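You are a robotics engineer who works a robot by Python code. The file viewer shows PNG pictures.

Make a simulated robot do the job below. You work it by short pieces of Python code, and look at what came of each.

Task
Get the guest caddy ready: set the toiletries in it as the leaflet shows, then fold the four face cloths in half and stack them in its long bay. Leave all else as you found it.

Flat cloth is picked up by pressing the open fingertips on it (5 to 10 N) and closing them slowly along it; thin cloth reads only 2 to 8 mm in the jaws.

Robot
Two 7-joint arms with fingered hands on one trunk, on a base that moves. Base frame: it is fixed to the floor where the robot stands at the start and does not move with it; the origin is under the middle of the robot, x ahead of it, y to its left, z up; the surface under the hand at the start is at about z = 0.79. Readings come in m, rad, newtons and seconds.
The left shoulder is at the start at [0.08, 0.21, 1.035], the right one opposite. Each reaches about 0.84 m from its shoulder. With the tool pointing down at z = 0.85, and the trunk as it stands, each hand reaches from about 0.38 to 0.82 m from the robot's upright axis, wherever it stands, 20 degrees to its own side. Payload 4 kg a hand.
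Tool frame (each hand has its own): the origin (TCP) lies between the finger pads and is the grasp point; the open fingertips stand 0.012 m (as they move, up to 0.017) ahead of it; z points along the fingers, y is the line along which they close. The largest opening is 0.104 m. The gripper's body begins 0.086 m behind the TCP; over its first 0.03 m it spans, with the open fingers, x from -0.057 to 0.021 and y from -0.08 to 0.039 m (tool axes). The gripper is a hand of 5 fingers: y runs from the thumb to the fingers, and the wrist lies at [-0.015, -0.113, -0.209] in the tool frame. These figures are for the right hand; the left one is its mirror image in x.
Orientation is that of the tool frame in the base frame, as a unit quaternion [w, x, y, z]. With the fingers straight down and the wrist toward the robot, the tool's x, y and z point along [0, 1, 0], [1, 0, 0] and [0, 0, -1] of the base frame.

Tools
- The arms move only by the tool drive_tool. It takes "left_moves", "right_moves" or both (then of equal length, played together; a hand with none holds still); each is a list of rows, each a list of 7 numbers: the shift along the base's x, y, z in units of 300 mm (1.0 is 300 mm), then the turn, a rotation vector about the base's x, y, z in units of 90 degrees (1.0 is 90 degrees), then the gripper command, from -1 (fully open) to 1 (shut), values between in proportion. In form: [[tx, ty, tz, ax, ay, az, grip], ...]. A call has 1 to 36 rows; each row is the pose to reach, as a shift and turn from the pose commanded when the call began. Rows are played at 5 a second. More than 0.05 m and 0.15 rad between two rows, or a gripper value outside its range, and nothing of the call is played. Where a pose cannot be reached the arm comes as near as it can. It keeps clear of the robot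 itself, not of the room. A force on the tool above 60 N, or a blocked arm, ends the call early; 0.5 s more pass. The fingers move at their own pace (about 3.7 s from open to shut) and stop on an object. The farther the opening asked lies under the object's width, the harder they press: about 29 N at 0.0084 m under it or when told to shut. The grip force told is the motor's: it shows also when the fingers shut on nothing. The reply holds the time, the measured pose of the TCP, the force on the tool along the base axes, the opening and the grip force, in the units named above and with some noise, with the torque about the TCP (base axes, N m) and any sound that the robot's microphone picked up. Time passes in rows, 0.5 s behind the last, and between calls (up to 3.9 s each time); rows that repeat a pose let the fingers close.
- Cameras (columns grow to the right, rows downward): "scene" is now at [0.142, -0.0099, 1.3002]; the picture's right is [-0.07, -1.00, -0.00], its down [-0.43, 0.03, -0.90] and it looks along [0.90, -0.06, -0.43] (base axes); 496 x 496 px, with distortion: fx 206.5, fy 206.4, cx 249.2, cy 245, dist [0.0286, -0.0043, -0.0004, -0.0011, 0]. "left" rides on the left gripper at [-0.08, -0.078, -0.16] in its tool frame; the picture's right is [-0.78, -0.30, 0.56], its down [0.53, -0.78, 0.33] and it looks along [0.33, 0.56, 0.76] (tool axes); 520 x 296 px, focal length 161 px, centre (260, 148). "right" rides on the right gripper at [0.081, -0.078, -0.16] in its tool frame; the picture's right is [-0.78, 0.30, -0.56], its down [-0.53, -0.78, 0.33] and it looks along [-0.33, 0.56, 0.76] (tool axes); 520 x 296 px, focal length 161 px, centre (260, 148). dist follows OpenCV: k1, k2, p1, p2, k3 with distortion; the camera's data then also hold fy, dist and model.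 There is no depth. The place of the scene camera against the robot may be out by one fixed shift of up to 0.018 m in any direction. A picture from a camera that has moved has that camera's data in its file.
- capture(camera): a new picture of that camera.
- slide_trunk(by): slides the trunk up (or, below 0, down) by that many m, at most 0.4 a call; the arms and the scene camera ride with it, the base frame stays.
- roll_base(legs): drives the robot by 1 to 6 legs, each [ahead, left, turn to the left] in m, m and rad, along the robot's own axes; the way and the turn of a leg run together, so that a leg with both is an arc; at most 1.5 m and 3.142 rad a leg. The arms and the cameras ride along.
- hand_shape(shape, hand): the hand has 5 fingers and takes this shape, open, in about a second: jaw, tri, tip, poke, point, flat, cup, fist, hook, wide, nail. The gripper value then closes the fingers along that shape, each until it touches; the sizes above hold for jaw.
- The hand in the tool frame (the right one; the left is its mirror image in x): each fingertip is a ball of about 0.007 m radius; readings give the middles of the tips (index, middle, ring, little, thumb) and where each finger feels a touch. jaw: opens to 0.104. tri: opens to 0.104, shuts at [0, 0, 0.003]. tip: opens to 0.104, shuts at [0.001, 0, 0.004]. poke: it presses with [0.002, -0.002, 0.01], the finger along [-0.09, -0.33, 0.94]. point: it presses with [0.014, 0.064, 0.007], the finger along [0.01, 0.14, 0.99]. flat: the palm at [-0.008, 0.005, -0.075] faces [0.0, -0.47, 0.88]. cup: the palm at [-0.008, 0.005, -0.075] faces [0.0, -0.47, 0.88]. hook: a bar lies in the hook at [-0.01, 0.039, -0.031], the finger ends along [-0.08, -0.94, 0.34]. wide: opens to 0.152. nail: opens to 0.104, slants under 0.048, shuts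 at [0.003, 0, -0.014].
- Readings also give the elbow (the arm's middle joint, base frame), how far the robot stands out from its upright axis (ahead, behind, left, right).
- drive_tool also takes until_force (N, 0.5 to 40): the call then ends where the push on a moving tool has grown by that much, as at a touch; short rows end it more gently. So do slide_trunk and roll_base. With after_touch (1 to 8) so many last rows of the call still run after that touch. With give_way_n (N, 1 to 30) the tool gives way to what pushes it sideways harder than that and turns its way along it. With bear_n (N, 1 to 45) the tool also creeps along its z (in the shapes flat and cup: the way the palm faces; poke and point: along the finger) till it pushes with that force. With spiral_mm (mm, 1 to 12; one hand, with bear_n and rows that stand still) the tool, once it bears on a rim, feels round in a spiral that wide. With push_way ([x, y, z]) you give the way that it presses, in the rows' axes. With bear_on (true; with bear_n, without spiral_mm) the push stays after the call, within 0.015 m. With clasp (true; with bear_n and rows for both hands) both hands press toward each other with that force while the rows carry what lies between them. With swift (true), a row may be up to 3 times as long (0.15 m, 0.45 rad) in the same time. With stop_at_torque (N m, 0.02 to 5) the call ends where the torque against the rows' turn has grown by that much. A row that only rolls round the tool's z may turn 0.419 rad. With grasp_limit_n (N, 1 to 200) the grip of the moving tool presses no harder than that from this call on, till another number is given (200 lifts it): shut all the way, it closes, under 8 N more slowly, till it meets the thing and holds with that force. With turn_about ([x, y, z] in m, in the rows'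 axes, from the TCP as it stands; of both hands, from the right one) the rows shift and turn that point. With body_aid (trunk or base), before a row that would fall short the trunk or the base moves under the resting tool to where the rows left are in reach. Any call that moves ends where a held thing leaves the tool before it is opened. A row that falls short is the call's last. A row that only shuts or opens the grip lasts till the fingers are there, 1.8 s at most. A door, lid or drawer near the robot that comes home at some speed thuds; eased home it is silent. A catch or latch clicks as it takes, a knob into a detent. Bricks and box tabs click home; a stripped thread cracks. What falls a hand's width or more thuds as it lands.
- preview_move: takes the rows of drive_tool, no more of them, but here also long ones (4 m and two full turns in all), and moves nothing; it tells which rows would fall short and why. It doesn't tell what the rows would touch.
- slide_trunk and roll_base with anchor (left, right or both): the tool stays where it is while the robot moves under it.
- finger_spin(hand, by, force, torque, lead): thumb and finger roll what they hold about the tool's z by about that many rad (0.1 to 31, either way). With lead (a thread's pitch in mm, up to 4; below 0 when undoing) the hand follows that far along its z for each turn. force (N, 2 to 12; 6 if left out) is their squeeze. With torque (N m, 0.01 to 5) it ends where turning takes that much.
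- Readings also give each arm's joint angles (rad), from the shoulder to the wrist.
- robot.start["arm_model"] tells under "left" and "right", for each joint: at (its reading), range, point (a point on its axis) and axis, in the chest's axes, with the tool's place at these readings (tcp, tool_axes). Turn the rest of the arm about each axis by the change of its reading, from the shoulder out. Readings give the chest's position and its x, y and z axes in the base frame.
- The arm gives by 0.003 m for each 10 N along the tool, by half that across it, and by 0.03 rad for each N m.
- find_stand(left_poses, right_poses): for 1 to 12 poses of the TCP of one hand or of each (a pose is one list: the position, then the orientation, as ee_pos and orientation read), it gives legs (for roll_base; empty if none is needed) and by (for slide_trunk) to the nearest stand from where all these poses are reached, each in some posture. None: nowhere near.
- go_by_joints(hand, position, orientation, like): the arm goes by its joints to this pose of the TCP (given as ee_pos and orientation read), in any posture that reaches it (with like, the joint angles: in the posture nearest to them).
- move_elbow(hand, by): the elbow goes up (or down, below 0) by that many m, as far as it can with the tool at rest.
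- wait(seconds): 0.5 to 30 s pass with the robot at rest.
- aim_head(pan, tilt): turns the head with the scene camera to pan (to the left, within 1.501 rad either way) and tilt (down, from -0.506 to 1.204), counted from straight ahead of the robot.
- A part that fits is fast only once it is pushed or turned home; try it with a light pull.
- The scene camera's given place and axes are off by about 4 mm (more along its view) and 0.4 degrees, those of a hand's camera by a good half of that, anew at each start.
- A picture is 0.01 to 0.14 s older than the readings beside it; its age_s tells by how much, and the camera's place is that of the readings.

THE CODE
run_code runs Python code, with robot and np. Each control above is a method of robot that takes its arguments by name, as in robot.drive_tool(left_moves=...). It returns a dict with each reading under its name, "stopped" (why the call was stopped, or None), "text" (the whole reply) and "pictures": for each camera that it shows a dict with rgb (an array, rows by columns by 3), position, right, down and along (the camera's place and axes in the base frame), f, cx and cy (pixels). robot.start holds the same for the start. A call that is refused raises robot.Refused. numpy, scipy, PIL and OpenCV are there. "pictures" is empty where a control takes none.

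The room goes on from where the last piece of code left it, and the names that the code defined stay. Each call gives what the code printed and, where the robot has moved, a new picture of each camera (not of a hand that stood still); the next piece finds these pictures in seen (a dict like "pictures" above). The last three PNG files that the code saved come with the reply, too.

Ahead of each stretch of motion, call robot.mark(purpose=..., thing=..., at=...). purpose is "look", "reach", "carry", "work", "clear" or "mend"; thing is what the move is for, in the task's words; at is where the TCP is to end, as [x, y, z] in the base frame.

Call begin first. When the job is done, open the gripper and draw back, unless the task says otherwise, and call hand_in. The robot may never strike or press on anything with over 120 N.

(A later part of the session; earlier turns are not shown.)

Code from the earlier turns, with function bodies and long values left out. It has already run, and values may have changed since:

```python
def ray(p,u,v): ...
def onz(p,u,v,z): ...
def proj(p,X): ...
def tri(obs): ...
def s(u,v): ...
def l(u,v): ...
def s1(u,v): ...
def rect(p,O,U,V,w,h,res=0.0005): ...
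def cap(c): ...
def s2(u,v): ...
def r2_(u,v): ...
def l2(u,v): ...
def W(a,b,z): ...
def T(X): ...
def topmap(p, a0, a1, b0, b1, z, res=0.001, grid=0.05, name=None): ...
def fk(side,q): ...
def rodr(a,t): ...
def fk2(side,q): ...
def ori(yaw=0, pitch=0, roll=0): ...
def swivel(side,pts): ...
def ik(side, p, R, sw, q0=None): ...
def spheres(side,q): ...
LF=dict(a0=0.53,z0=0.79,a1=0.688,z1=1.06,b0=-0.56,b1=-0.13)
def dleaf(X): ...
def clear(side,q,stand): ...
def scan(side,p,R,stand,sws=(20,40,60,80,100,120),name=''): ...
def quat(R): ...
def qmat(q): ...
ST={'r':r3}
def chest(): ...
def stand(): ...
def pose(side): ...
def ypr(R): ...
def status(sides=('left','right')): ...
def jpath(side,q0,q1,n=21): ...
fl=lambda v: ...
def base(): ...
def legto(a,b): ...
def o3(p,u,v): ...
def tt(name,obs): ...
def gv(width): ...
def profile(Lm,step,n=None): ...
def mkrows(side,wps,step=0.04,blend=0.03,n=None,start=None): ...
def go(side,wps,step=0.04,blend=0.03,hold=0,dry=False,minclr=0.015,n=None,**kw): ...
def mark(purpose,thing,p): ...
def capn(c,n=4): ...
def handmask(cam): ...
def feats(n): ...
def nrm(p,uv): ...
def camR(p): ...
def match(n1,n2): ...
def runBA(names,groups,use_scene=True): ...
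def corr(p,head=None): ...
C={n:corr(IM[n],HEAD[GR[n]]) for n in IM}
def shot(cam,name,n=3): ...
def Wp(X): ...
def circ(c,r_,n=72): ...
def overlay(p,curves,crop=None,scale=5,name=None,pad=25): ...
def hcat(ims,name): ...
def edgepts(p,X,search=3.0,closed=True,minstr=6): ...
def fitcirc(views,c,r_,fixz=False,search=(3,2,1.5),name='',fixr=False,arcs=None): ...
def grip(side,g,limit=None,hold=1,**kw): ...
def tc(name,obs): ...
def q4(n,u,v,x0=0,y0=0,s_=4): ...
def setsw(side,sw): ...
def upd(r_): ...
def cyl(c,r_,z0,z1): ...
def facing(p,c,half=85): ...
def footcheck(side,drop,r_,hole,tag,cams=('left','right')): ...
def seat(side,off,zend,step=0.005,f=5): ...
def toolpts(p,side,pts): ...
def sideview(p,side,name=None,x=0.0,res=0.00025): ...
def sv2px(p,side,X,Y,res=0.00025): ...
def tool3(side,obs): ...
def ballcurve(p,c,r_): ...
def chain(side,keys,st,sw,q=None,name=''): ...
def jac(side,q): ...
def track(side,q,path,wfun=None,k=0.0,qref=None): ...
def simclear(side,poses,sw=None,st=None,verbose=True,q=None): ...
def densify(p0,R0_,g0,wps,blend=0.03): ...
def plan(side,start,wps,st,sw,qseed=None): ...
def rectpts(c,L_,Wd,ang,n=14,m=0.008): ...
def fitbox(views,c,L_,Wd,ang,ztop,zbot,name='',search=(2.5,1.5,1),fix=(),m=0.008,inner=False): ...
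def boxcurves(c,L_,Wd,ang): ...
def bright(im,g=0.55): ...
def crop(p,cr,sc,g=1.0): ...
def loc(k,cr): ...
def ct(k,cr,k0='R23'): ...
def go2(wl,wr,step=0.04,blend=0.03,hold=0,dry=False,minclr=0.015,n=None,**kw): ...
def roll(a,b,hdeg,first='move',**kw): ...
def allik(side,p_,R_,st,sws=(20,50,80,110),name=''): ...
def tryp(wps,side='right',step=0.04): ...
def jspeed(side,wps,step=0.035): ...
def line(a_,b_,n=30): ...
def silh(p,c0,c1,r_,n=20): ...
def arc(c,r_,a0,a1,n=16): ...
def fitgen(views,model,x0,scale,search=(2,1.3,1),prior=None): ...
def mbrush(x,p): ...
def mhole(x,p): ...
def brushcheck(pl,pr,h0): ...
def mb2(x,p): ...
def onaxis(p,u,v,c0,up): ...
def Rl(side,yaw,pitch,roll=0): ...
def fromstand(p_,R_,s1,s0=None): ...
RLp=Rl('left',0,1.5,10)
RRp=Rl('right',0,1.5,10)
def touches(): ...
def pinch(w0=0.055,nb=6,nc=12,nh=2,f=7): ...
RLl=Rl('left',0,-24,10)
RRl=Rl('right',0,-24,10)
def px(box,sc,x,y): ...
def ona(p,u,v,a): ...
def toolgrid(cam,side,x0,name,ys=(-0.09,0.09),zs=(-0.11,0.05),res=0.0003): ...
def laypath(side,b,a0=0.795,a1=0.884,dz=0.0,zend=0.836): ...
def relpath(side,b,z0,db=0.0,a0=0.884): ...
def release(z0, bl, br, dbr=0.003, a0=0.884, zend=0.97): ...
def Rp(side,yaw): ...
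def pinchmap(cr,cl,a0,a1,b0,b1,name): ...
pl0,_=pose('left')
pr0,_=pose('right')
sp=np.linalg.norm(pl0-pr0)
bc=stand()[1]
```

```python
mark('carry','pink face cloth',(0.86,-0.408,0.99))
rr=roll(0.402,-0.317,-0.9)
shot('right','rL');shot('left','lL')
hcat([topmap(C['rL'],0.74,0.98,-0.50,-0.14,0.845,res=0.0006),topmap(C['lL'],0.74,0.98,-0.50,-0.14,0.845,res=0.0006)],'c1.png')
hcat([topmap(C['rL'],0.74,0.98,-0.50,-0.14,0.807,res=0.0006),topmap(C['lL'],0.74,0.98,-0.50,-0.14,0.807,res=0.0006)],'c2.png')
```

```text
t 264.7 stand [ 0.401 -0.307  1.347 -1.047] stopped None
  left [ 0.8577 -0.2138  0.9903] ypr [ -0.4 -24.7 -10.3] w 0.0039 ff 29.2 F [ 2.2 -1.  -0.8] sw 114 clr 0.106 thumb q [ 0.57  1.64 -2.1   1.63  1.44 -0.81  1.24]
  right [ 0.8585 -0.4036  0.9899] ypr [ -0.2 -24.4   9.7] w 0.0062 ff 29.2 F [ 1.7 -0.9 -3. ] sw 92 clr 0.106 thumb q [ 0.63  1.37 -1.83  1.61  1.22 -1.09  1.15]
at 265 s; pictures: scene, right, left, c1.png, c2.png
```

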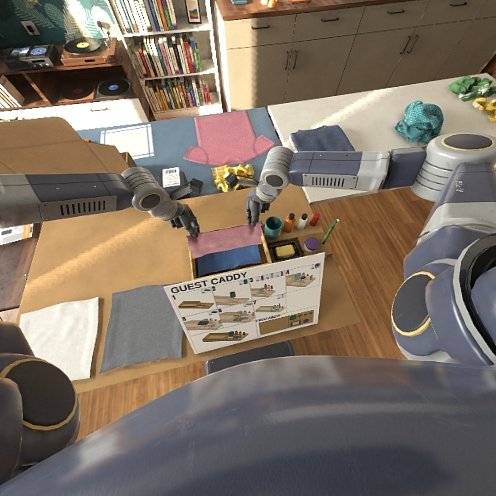

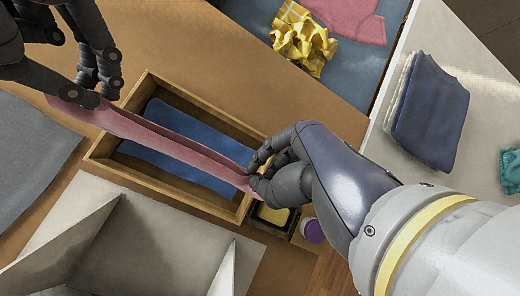

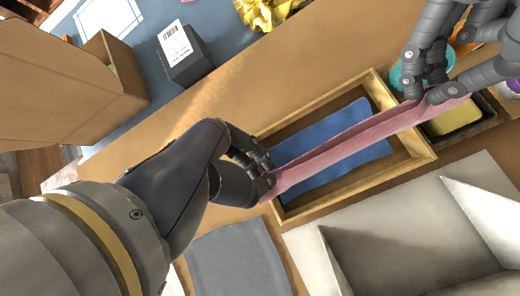

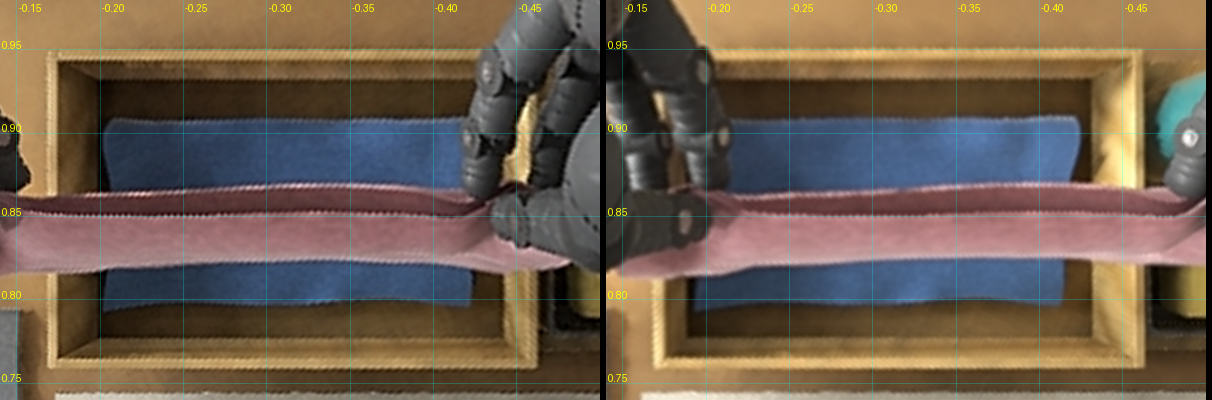

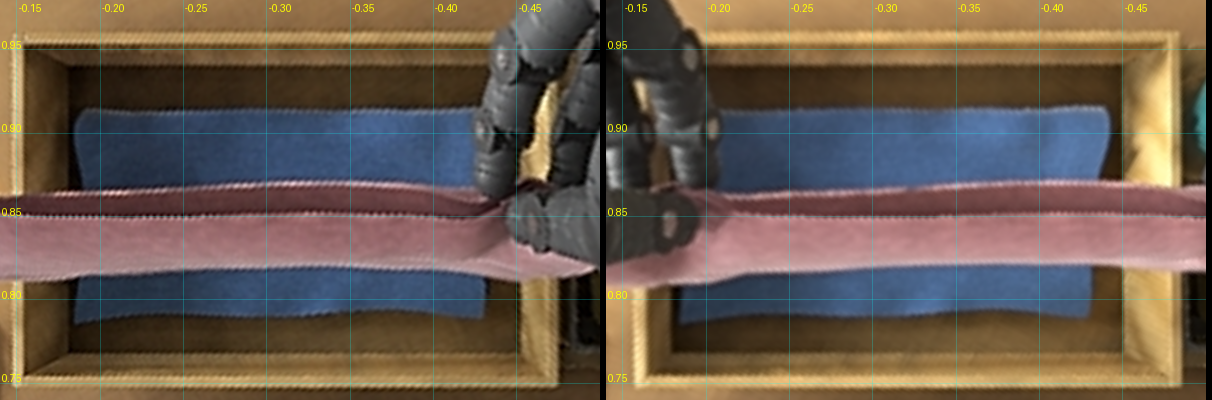

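```python
mark('carry','pink face cloth',(0.886,-0.4055,0.849))
rr=go2(laypath('left',-0.2165,a0=0.799,a1=0.886,dz=0.010,zend=0.849),laypath('right',-0.4062,a0=0.799,a1=0.886,dz=0.010,zend=0.849),step=0.015,blend=0.015)
shot('right','rM');shot('left','lM')
hcat([topmap(C['rM'],0.74,0.98,-0.50,-0.14,0.815,res=0.0006),topmap(C['lM'],0.74,0.98,-0.50,-0.14,0.815,res=0.0006)],'c1.png')
crop(C['rM'],(0,60,300,296),4,0.7).save('c2.png')
```

```text
sim left sw end 113 min clr 0.062 wrist (row 9/16), end clr 0.073, err 0.000 q end [ 0.46  1.28 -2.28  1.34  0.88 -0.57  1.55]
  sim right sw end 91 min clr 0.064 wrist (row 9/16), end clr 0.066, err 0.000 q end [ 0.58  1.08 -2.02  1.31  0.81 -0.74  1.23]
t 269.6 stand [ 0.401 -0.31   1.347 -1.06 ] stopped None
  left [ 0.8863 -0.2185  0.8491] ypr [  0.3 -15.2  -9.9] w 0.0039 ff 28.7 F [-1.2 -1.7 -0.3] sw 109 clr 0.074 wrist q [ 0.5   1.25 -2.23  1.35  0.86 -0.62  1.5 ]
  right [ 0.8865 -0.4073  0.849 ] ypr [  0.2 -15.2  10. ] w 0.0044 ff 14.6 F [ 0.3 -1.3 -1.6] sw 91 clr 0.068 fore q [ 0.57  1.08 -2.01  1.32  0.81 -0.74  1.24]
at 270 s; pictures: scene, right, left, c1.png, c2.png
```

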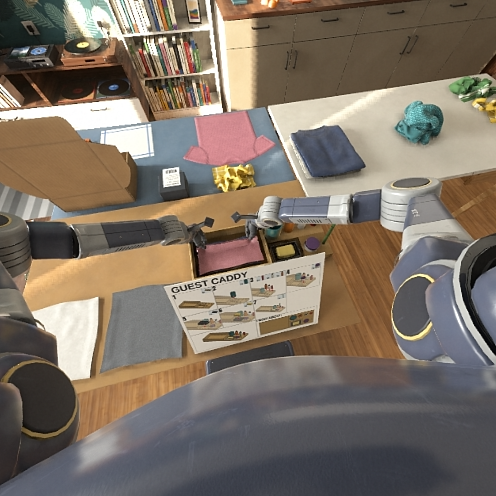

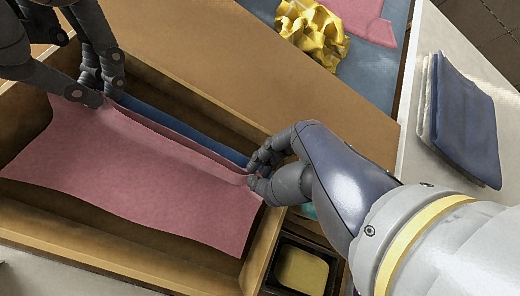

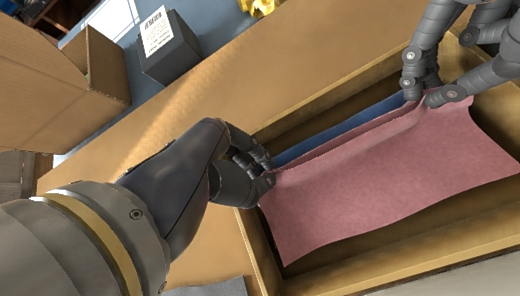

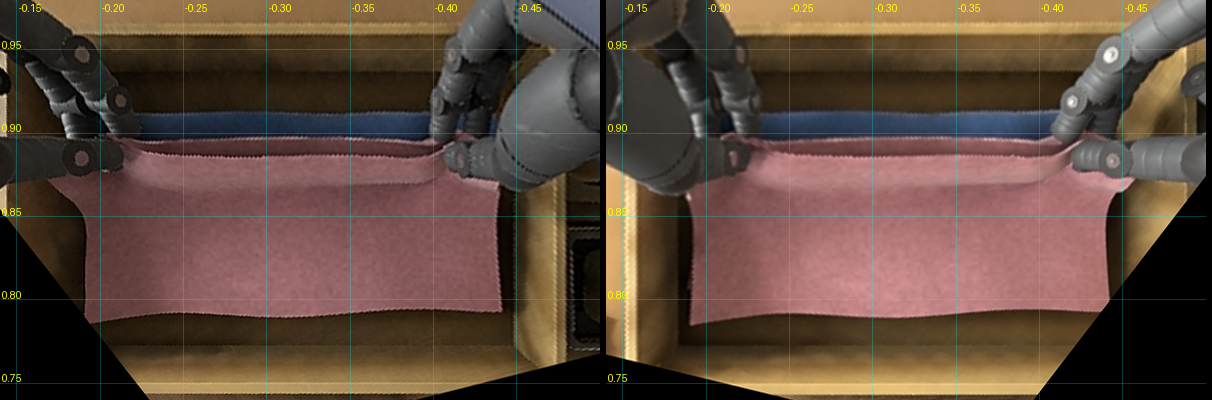

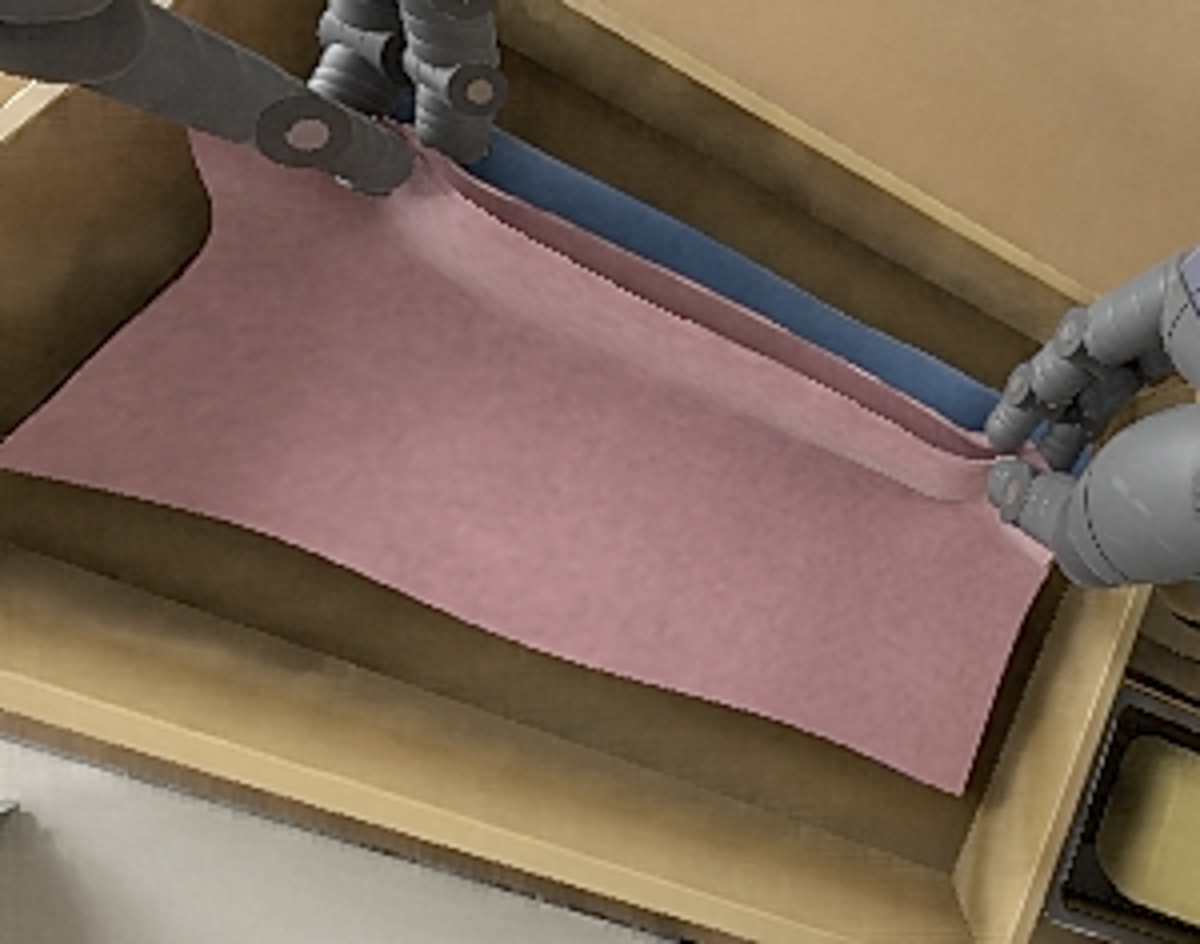

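```python
mark('clear','pink face cloth',(0.946,-0.405,0.97))
rr=release(0.849,0,0,dbr=0.0)
shot('right','rN2');shot('left','lN2');shot('scene','sN2')
hcat([topmap(C['rN2'],0.74,0.98,-0.50,-0.14,0.82,res=0.0006),topmap(C['lN2'],0.74,0.98,-0.50,-0.14,0.82,res=0.0006)],'c1.png')
crop(C['rN2'],(0,120,260,296),4,0.7).save('c2.png');crop(C['lN2'],(260,120,520,296),4,0.7).save('c3.png')
```

```text
sim left sw end 107 min clr 0.075 wrist (row 0/13), end clr 0.117, err 0.000 q end [ 0.58  1.45 -2.1   1.57  0.66 -0.73  1.64]
  sim right sw end 90 min clr 0.068 fore (row 0/13), end clr 0.119, err 0.000 q end [ 0.63  1.25 -1.89  1.54  0.64 -0.84  1.37]
t 272.9 stand [ 0.401 -0.31   1.347 -1.06 ] stopped None
  left [ 0.9464 -0.2183  0.9703] ypr [-0.1  0.4 -9.8] w 0.0536 ff 0.2 F [-1.5  0.5 -1.3] sw 106 clr 0.117 wrist q [ 0.59  1.44 -2.09  1.58  0.64 -0.74  1.65]
  right [ 0.9465 -0.4071  0.9704] ypr [-0.1  0.3 10.4] w 0.0538 ff 0.0 F [-0.2 -0.9 -3.5] sw 90 clr 0.118 wrist q [ 0.64  1.25 -1.89  1.56  0.62 -0.84  1.39]
at 273 s; pictures: scene, right, left, c1.png, c2.png, c3.png
```

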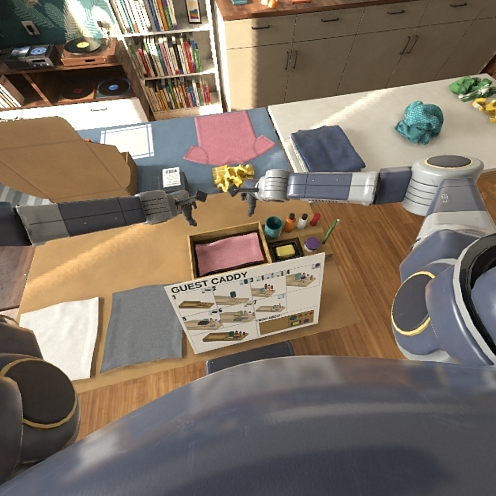

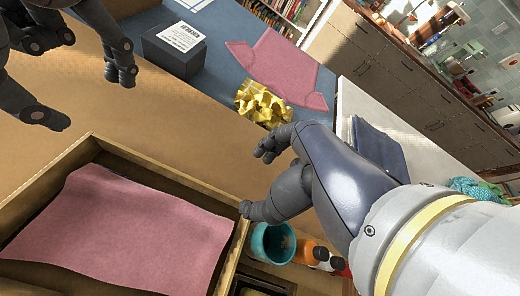

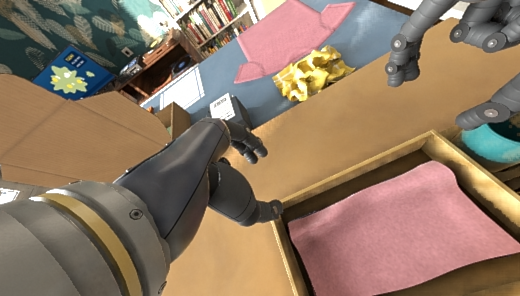

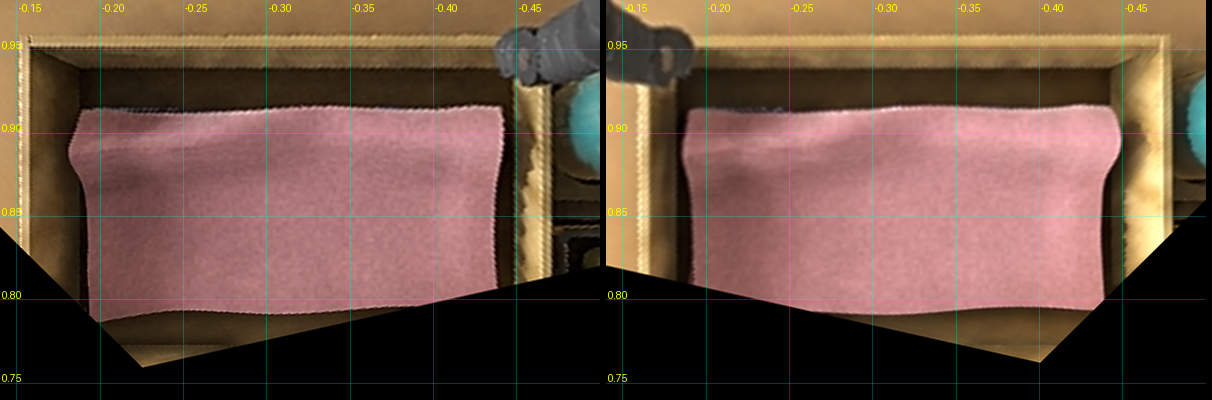

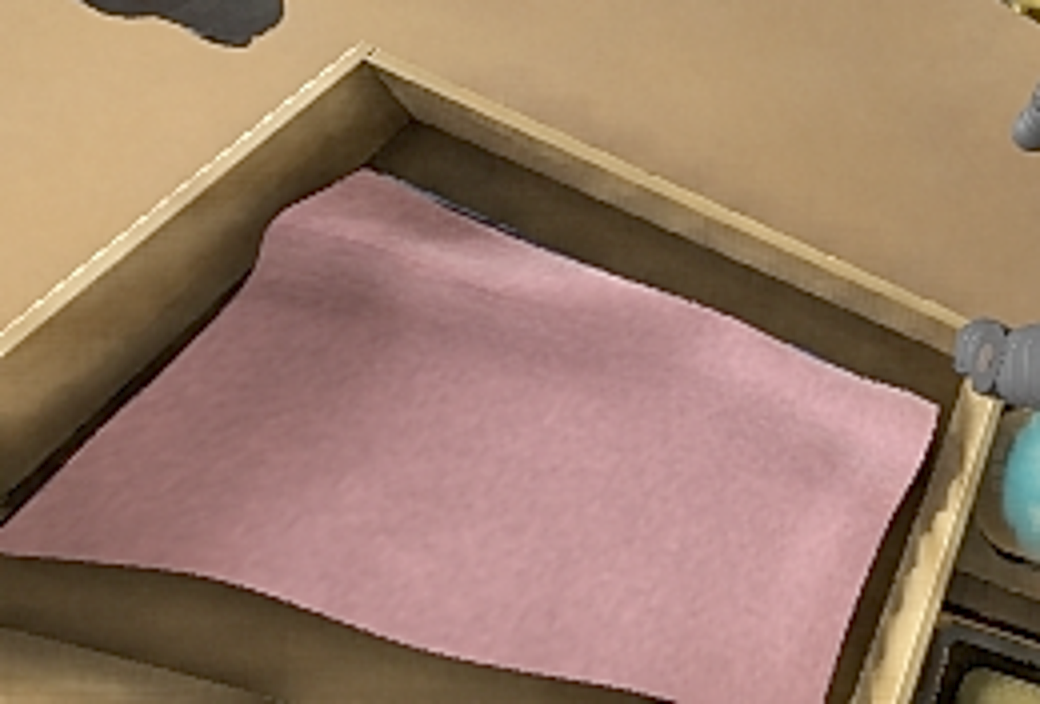

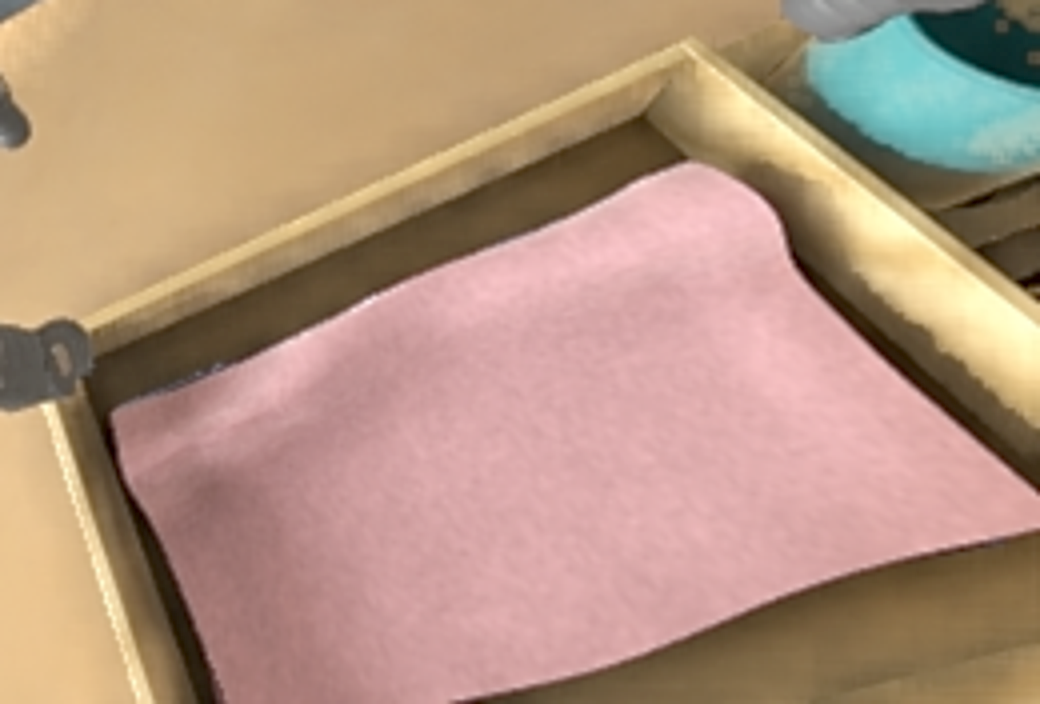

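```python
tc('left hump',[(C['rN2'],*px((0,120),4,272,220)),(C['lN2'],*px((260,120),4,122,470))])
tc('far-left',[(C['rN2'],*px((0,120),4,366,168)),(C['lN2'],*px((260,120),4,112,410))])
tc('far-right',[(C['rN2'],*px((0,120),4,938,407)),(C['lN2'],*px((260,120),4,692,160))])
tc('wall corner',[(C['rN2'],*px((0,120),4,412,121)),(C['lN2'],*px((260,120),4,88,378))])
sws=(60,70,80,90,100,110,120)
for S in ((0.402,0.10,1.347,0),(0.33,0.10,1.347,0),(0.25,0.10,1.347,0),(0.20,0.10,1.347,0)):
    print(S)
    scan('right',(0.672,0.21,0.803),RRp,S,sws,'white');scan('left',(0.672,0.40,0.803),RLp,S,sws,'white')
for S in ((0.402,0.10,1.347,0),(0.33,0.10,1.347,0),(0.25,0.10,1.347,0),(0.25,0.0,1.347,0),(0.20,0.05,1.347,0)):
    print(S)
    for rl_,b in ((10,-0.08),(0,-0.08),(-5,-0.08),(10,-0.06)):
        scan('right',(0.668,b,0.803),Rl('right',0,1.5,rl_),S,sws,'grey r%d %.2f'%(rl_,b))
    scan('left',(0.668,0.105,0.803),Rl('left',0,1.5,20),S,sws,'grey')
print(LF)
```

```text
left hump      [ 0.8878 -0.1907  0.8393] [2.2 2.2]
far-left       [ 0.9142 -0.1923  0.8257] [0.2 0.2]
far-right      [ 0.9149 -0.4377  0.8289] [0.3 0.3]
wall corner    [ 0.9372 -0.1825  0.809 ] [2.9 2.9]
(0.402, 0.1, 1.347, 0)
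white        r 60:+6e 70:+20e 80:+48e 90:+82e 100:+117e 110:+153e 120:+187e q4=1.36
white        l 60:+456c 70:+456c 80:+456c 90:+456c 100:+456c 110:+456c 120:+456c q4=1.65
(0.33, 0.1, 1.347, 0)
white        r 60:+49e 70:+50e 80:+52e 90:+68e 100:+93e 110:+123e 120:+155e q4=1.27
white        l 60:+456c 70:+456c 80:+456c 90:+456c 100:+456c 110:+456c 120:+456c q4=1.56
(0.25, 0.1, 1.347, 0)
white        r 60:+112e 70:+108e 80:+110e 90:+109e 100:+117e 110:+133e 120:+155e q4=1.10
white        l 60:+456c 70:+456c 80:+456c 90:+456c 100:+456c 110:+456c 120:+456c q4=1.40
(0.2, 0.1, 1.347, 0)
white        r 60:+154e 70:+150e 80:+151e 90:+150e 100:+152e 110:+160e 120:+174e q4=0.95
white        l 60:+456c 70:+456c 80:+456c 90:+456c 100:+456c 110:+456c 120:+456c q4=1.26
(0.402, 0.1, 1.347, 0)
grey r10 -0.08 r 60:-17n 70:-17n 80:-17n 90:-17n 100:-17n 110:-17n 120:-- q4=1.76
grey r0 -0.08 r 60:+5n 70:+5n 80:+5n 90:-- 100:-- 110:-- 120:-- q4=1.78
grey r-5 -0.08 r 60:-- 70:-- 80:-- 90:-- 100:-- 110:-- 120:-- 
grey r10 -0.06 r 60:-0n 70:-0n 80:-0n 90:-0n 100:-0n 110:-- 120:-- q4=1.76
grey         l 60:-- 70:-- 80:-- 90:-- 100:-- 110:-- 120:-- 
(0.33, 0.1, 1.347, 0)
grey r10 -0.08 r 60:-17n 70:-17n 80:-17n 90:-17n 100:-17n 110:-- 120:-- q4=1.67
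grey r0 -0.08 r 60:+5n 70:+5n 80:+5n 90:-- 100:-- 110:-- 120:-- q4=1.70
grey r-5 -0.08 r 60:+14n 70:+14n 80:-- 90:-- 100:-- 110:-- 120:-- q4=1.69
grey r10 -0.06 r 60:-0n 70:-0n 80:-0n 90:-1n 100:-- 110:-- 120:-- q4=1.67
grey         l 60:-- 70:+198c 80:+198c 90:+198c 100:+197c 110:-- 120:-- q4=1.55
(0.25, 0.1, 1.347, 0)
grey r10 -0.08 r 60:-17n 70:-17n 80:-17n 90:-- 100:-- 110:-- 120:-- q4=1.51
grey r0 -0.08 r 60:+5n 70:-- 80:-- 90:-- 100:-- 110:-- 120:-- q4=1.53
grey r-5 -0.08 r 60:+14n 70:+14n 80:+14n 90:+14n 100:+14n 110:+14n 120:-- q4=1.53
grey r10 -0.06 r 60:-0n 70:-0n 80:-- 90:-- 100:-- 110:-- 120:-- q4=1.51
grey         l 60:+198c 70:+198c 80:+198c 90:+198c 100:+198c 110:+198c 120:+198c q4=1.39
(0.25, 0.0, 1.347, 0)
grey r10 -0.08 r 60:-17n 70:-17n 80:-17n 90:-17n 100:-17n 110:-17n 120:-17n q4=1.48
grey r0 -0.08 r 60:+5n 70:+5n 80:+5n 90:+5n 100:+5n 110:+5n 120:+5n q4=1.46
grey r-5 -0.08 r 60:+14n 70:+14n 80:+14n 90:+14n 100:+14n 110:+14n 120:+14n q4=1.44
grey r10 -0.06 r 60:-0n 70:-0n 80:-0n 90:-0n 100:-0n 110:-0n 120:-0n q4=1.46
grey         l 60:+198c 70:-- 80:-- 90:-- 100:-- 110:-- 120:-- q4=1.46
(0.2, 0.05, 1.347, 0)
grey r10 -0.08 r 60:-17n 70:-17n 80:-17n 90:-17n 100:-17n 110:-17n 120:-17n q4=1.37
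grey r0 -0.08 r 60:+5n 70:+5n 80:+5n 90:+5n 100:+5n 110:+5n 120:+5n q4=1.37
grey r-5 -0.08 r 60:+14n 70:+14n 80:+14n 90:+14n 100:+14n 110:+14n 120:+14n q4=1.36
grey r10 -0.06 r 60:-0n 70:-0n 80:-0n 90:-0n 100:-0n 110:-0n 120:-0n q4=1.36
grey         l 60:+198c 70:+198c 80:+198c 90:+198c 100:+198c 110:+198c 120:+198c q4=1.30
{'a0': 0.53, 'z0': 0.79, 'a1': 0.688, 'z1': 1.055, 'b0': -0.562, 'b1': -0.138}
at 273 s; pictures: none, as the robot has not moved
```

```python
def rollclear(a,b):
    st=np.array(stand());out=[]
    for t in np.linspace(0,1,11):
        S=st.copy();S[:2]+=t*(np.array([a,b])-st[:2])
        out.append(min(clear(s,np.array(ST['r'][s+'_joint angles']),S) for s in ('left','right')))
    print([('%.0f%s'%(c*1000,tg[0])) for c,tg in out]);return min(out)[0]
c=rollclear(0.27,0.105)
if c>0.045:
    mark('reach','white face cloth',(0.815,0.008,0.97))
    rr=roll(0.27,0.105,-1.0)
    shot('scene','sW');shot('right','rW');shot('left','lW')
    topmap(C['sW'],0.50,0.86,-0.20,0.48,0.794,res=0.0006,name='c1.png')
    topmap(C['rW'],0.50,0.86,-0.20,0.48,0.794,res=0.0006,name='c2.png')
    topmap(C['lW'],0.50,0.86,-0.20,0.48,0.794,res=0.0006,name='c3.png')
```

```text
['117w', '107w', '99w', '91w', '83w', '76w', '71w', '66w', '65w', '72n', '94n']
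t 276.1 stand [ 0.269  0.108  1.347 -1.337] stopped None
  left [0.815  0.197  0.9703] ypr [-0.4  0.4 -9.9] w 0.0536 ff 0.0 F [ 0.4 -0.8  0.6] sw 106 clr 0.270 cam q [ 0.59  1.44 -2.09  1.58  0.64 -0.74  1.65]
  right [0.8145 0.0083 0.9708] ypr [-0.4  0.3 10.2] w 0.0538 ff 0.0 F [-1.2 -1.2 -2.2] sw 90 clr 0.094 neck q [ 0.64  1.25 -1.89  1.56  0.62 -0.85  1.39]
at 276 s; pictures: scene, right, left, c1.png, c2.png, c3.png
```

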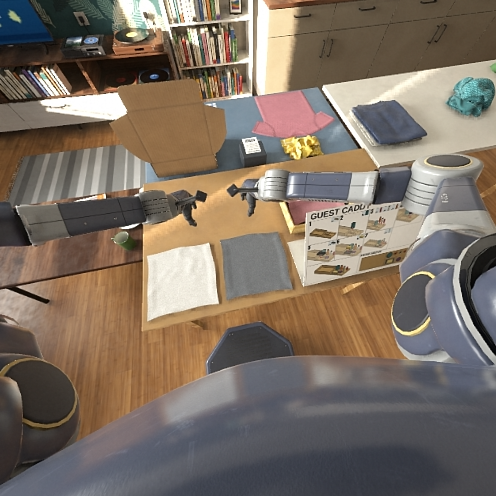

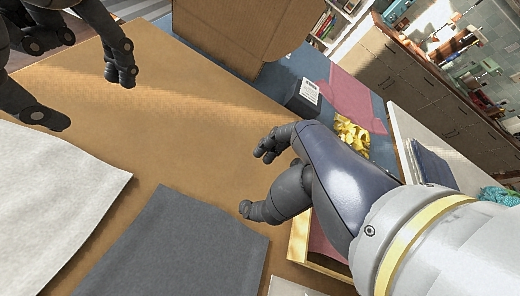

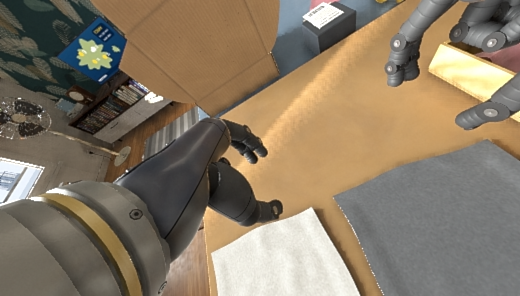

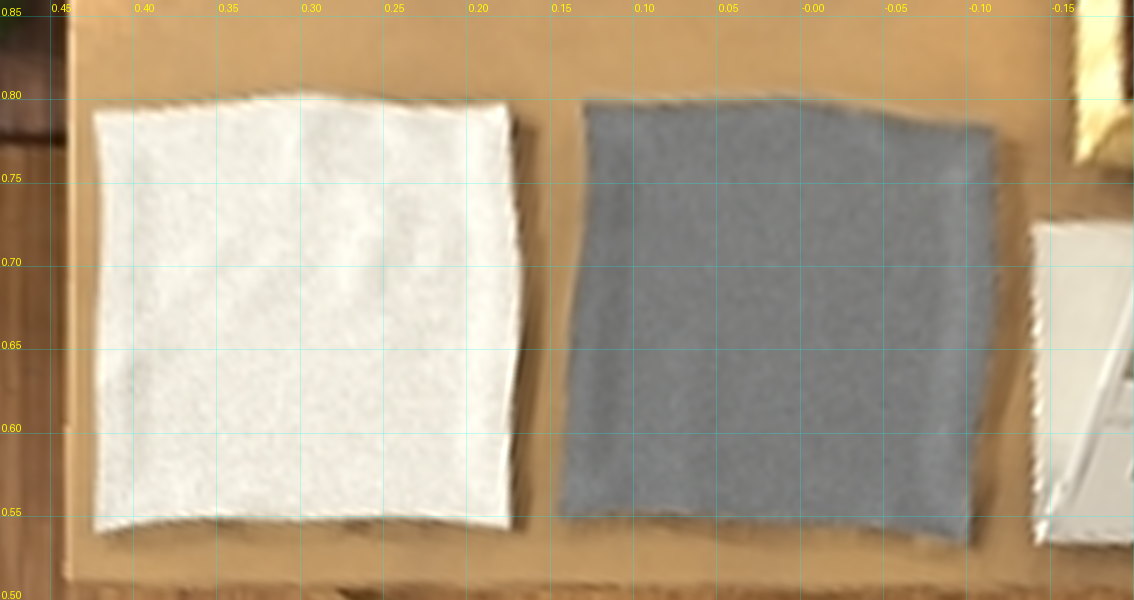

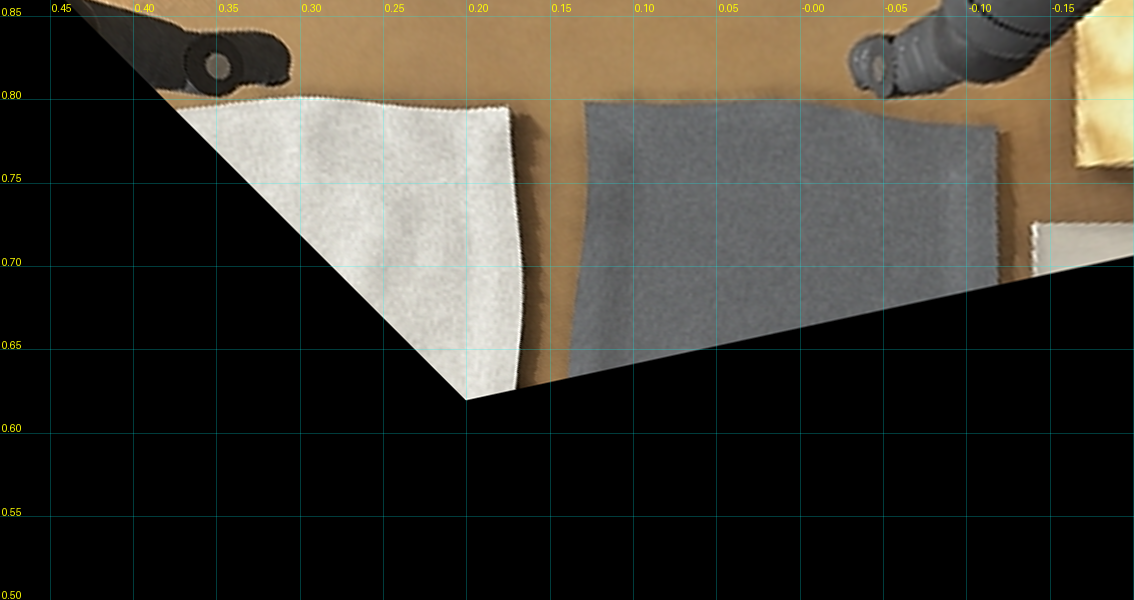

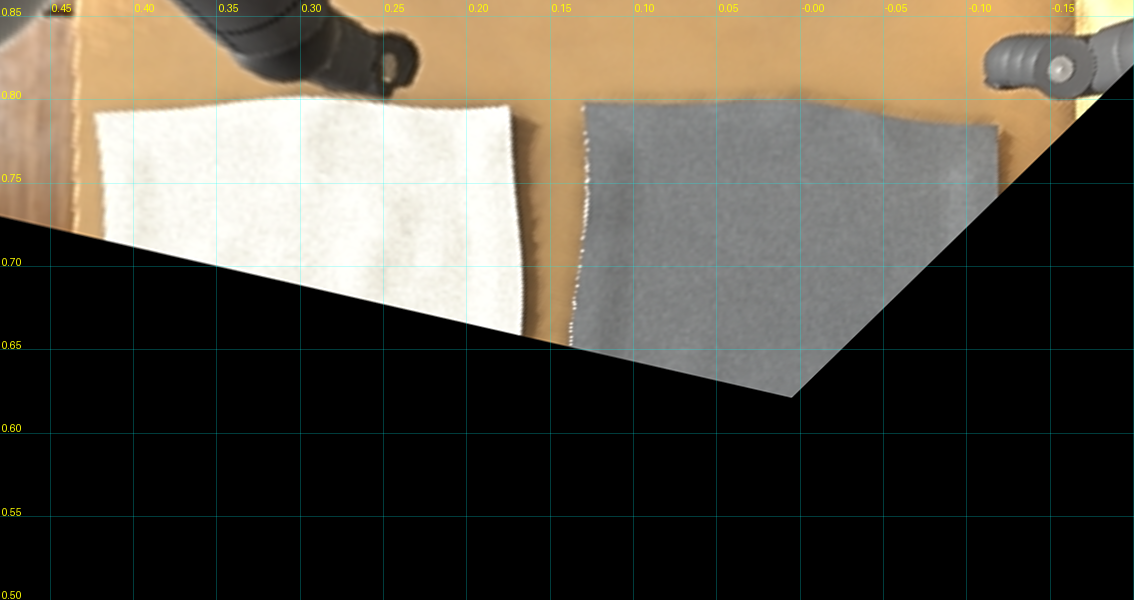

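```python
pl=np.array([0.666,0.391,0.813]);pr=np.array([0.666,0.199,0.813])
mark('reach','white face cloth',tuple(pr))
rr=go2([(pl+[0.02,-0.025,0.05],Rp('left',0),None),(pl,Rp('left',0),gv(0.055))],[(pr+[0.02,-0.025,0.05],Rp('right',0),None),(pr,Rp('right',0),gv(0.055))],step=0.035)
shot('right','rK2');shot('left','lK2');pinchmap('rK2','lK2',0.50,0.83,0.12,0.47,'c1.png')
```

```text
sim left sw end 107 min clr 0.275 cam (row 0/11), end clr 0.448, err 0.000 q end [ 1.45  1.07 -2.47  1.53 -0.22 -0.3   1.69]
  sim right sw end 67 min clr 0.092 fore (row 1/11), end clr 0.095, err 0.000 q end [ 0.02  0.73 -1.86  1.24  0.01 -1.07  1.94]
t 279.5 stand [ 0.268  0.109  1.347 -1.348] stopped None
  left [0.6663 0.3893 0.8129] ypr [  0.1   1.4 -10.1] w 0.0538 ff 0.0 F [ 0.8 -1.3  0. ] sw 106 clr 0.448 cam q [ 1.45  1.07 -2.47  1.53 -0.21 -0.3   1.69]
  right [0.6663 0.1975 0.8127] ypr [0.1 1.7 9.8] w 0.0541 ff 0.1 F [ 0.1 -2.2 -1.7] sw 67 clr 0.096 elbow q [ 0.02  0.73 -1.87  1.24  0.   -1.07  1.94]
at 279 s; pictures: scene, right, left, c1.png
```

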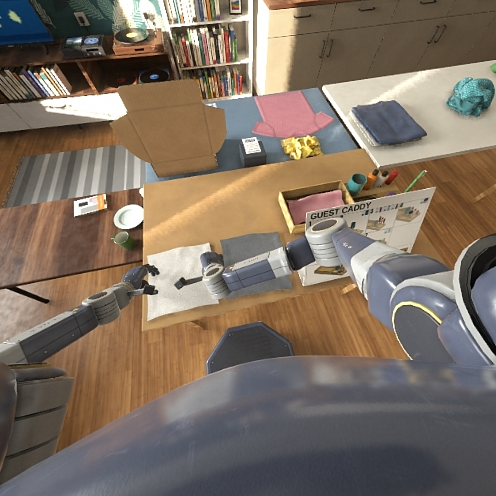

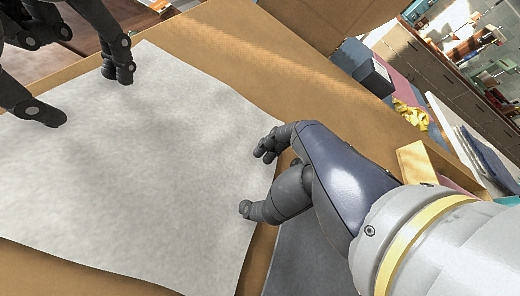

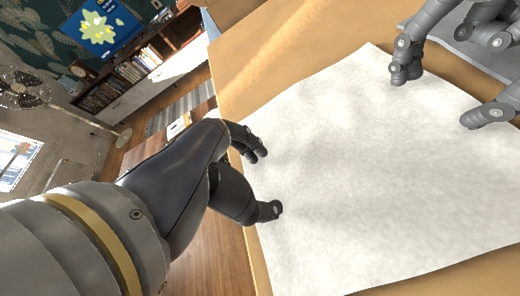

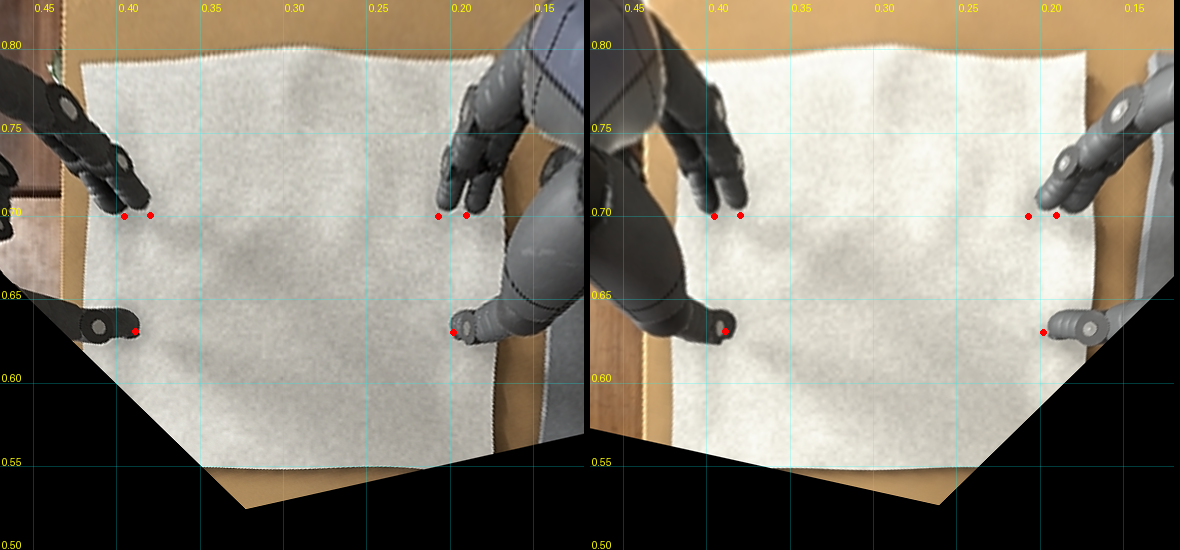

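```python
mark('work','white face cloth',(0.666,0.199,0.804))
rr=pinch(nb=5)
print(ST['r']['left_fingertips'],ST['r']['right_fingertips'])
shot('right','rK3');shot('left','lK3');pinchmap('rK3','lK3',0.50,0.83,0.12,0.47,'c1.png')
```

```text
t 287.4 stand [ 0.268  0.108  1.347 -1.355] stopped None
  left [0.6677 0.3848 0.8028] ypr [ -0.    1.6 -10.3] w 0.0065 ff 29.7 F [ 0.9 -2.   6.7] sw 104 clr 0.444 cam q [ 1.45  1.03 -2.46  1.49 -0.23 -0.29  1.67]
  right [0.6682 0.2028 0.804 ] ypr [ 0.3  2.1 10.2] w 0.0107 ff 29.4 F [2.  2.9 5.8] sw 67 clr 0.098 elbow q [-0.01  0.72 -1.85  1.19 -0.02 -1.04  1.96]
[[-0.0109, 0.0102, 0.0028], [0.012, 0.0042, 0.0013], [0.0247, -0.0053, -0.0649], [0.0363, -0.0061, -0.0704], [-0.0037, -0.0026, 0.0]] [[0.0069, 0.0109, 0.0026], [-0.0122, 0.0122, 0.002], [-0.025, -0.0039, -0.0649], [-0.0369, -0.0051, -0.0705], [-0.0007, -0.0041, -0.0005]]
at 287 s; pictures: scene, right, left, c1.png
```

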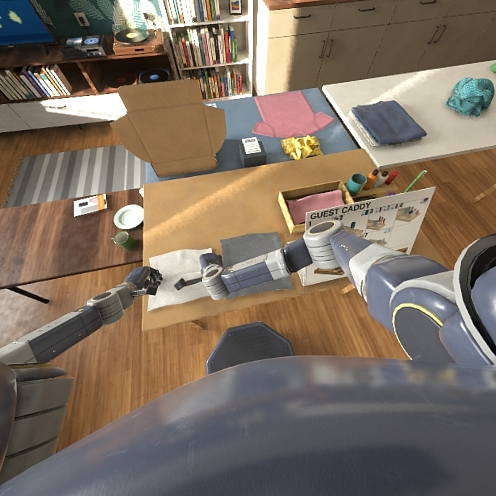

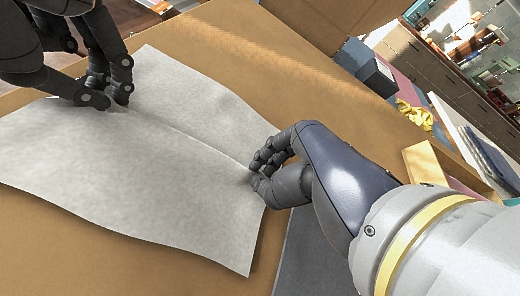

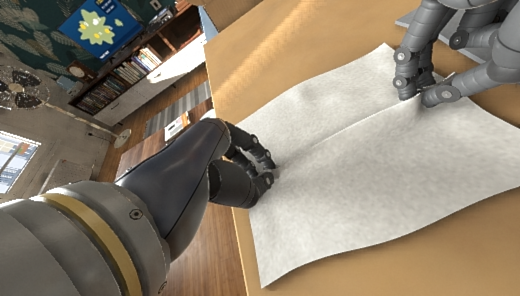

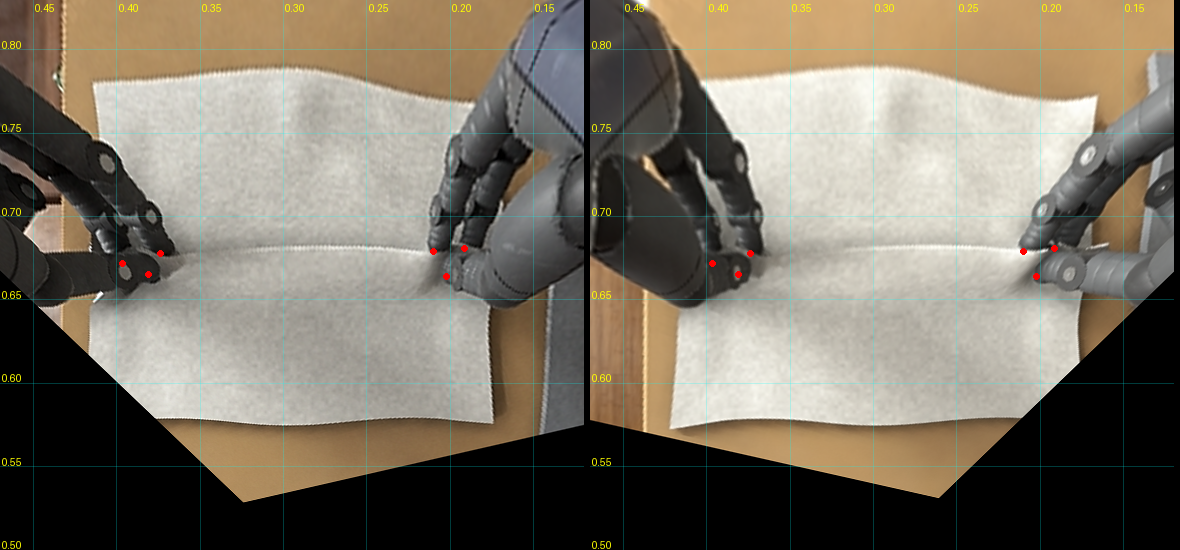

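```python
hcat([crop(C['rK3'],(40,40,160,160),5),crop(C['lK3'],(200,110,320,230),5)],'c1.png')
hcat([crop(C['lK3'],(370,30,490,150),5),crop(C['rK3'],(200,110,320,230),5)],'c2.png')
pl0,_=pose('left');pr0,_=pose('right');sp=np.linalg.norm(pl0-pr0);print(sp)
st=stand();aT=st[0]+0.51;bc=st[1]
wl=[((pl0[0],pl0[1],0.94),Rp('left',0),None),((aT,bc+0.093,1.0),RLl,None)];wr=[((pr0[0],pr0[1],0.94),Rp('right',0),None),((aT,bc-0.093,1.0),RRl,None)]
go2(wl,wr,step=0.025,blend=0.04,dry=True)
```

```text
0.1819561485633283
  sim left sw end 137 min clr 0.300 cam (row 15/16), end clr 0.300, err 0.012 q end [ 0.34  1.83 -2.4   1.43  1.95 -0.58  0.98]
  sim right sw end 75 min clr 0.096 elbow (row 1/16), end clr 0.123, err 0.000 q end [ 0.54  1.19 -1.54  1.38  1.12 -1.27  0.92]
  preview: 16 rows every row is in reach
left fingertips at the last pose, as now bent (base frame): [[0.808, -0.039, 0.992], [0.809, -0.015, 0.992], [0.832, 0.003, 1.053], [0.835, 0.015, 1.057], [0.799, -0.028, 0.998]]
right fingertips at the last pose, as now bent (base frame): [[0.758, -0.204, 0.989], [0.753, -0.222, 0.987], [0.757, -0.249, 1.051], [0.754, -0.261, 1.055], [0.744, -0.209, 0.996]]
  NOT MOVED
at 287 s; pictures: scene, c1.png, c2.png
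```

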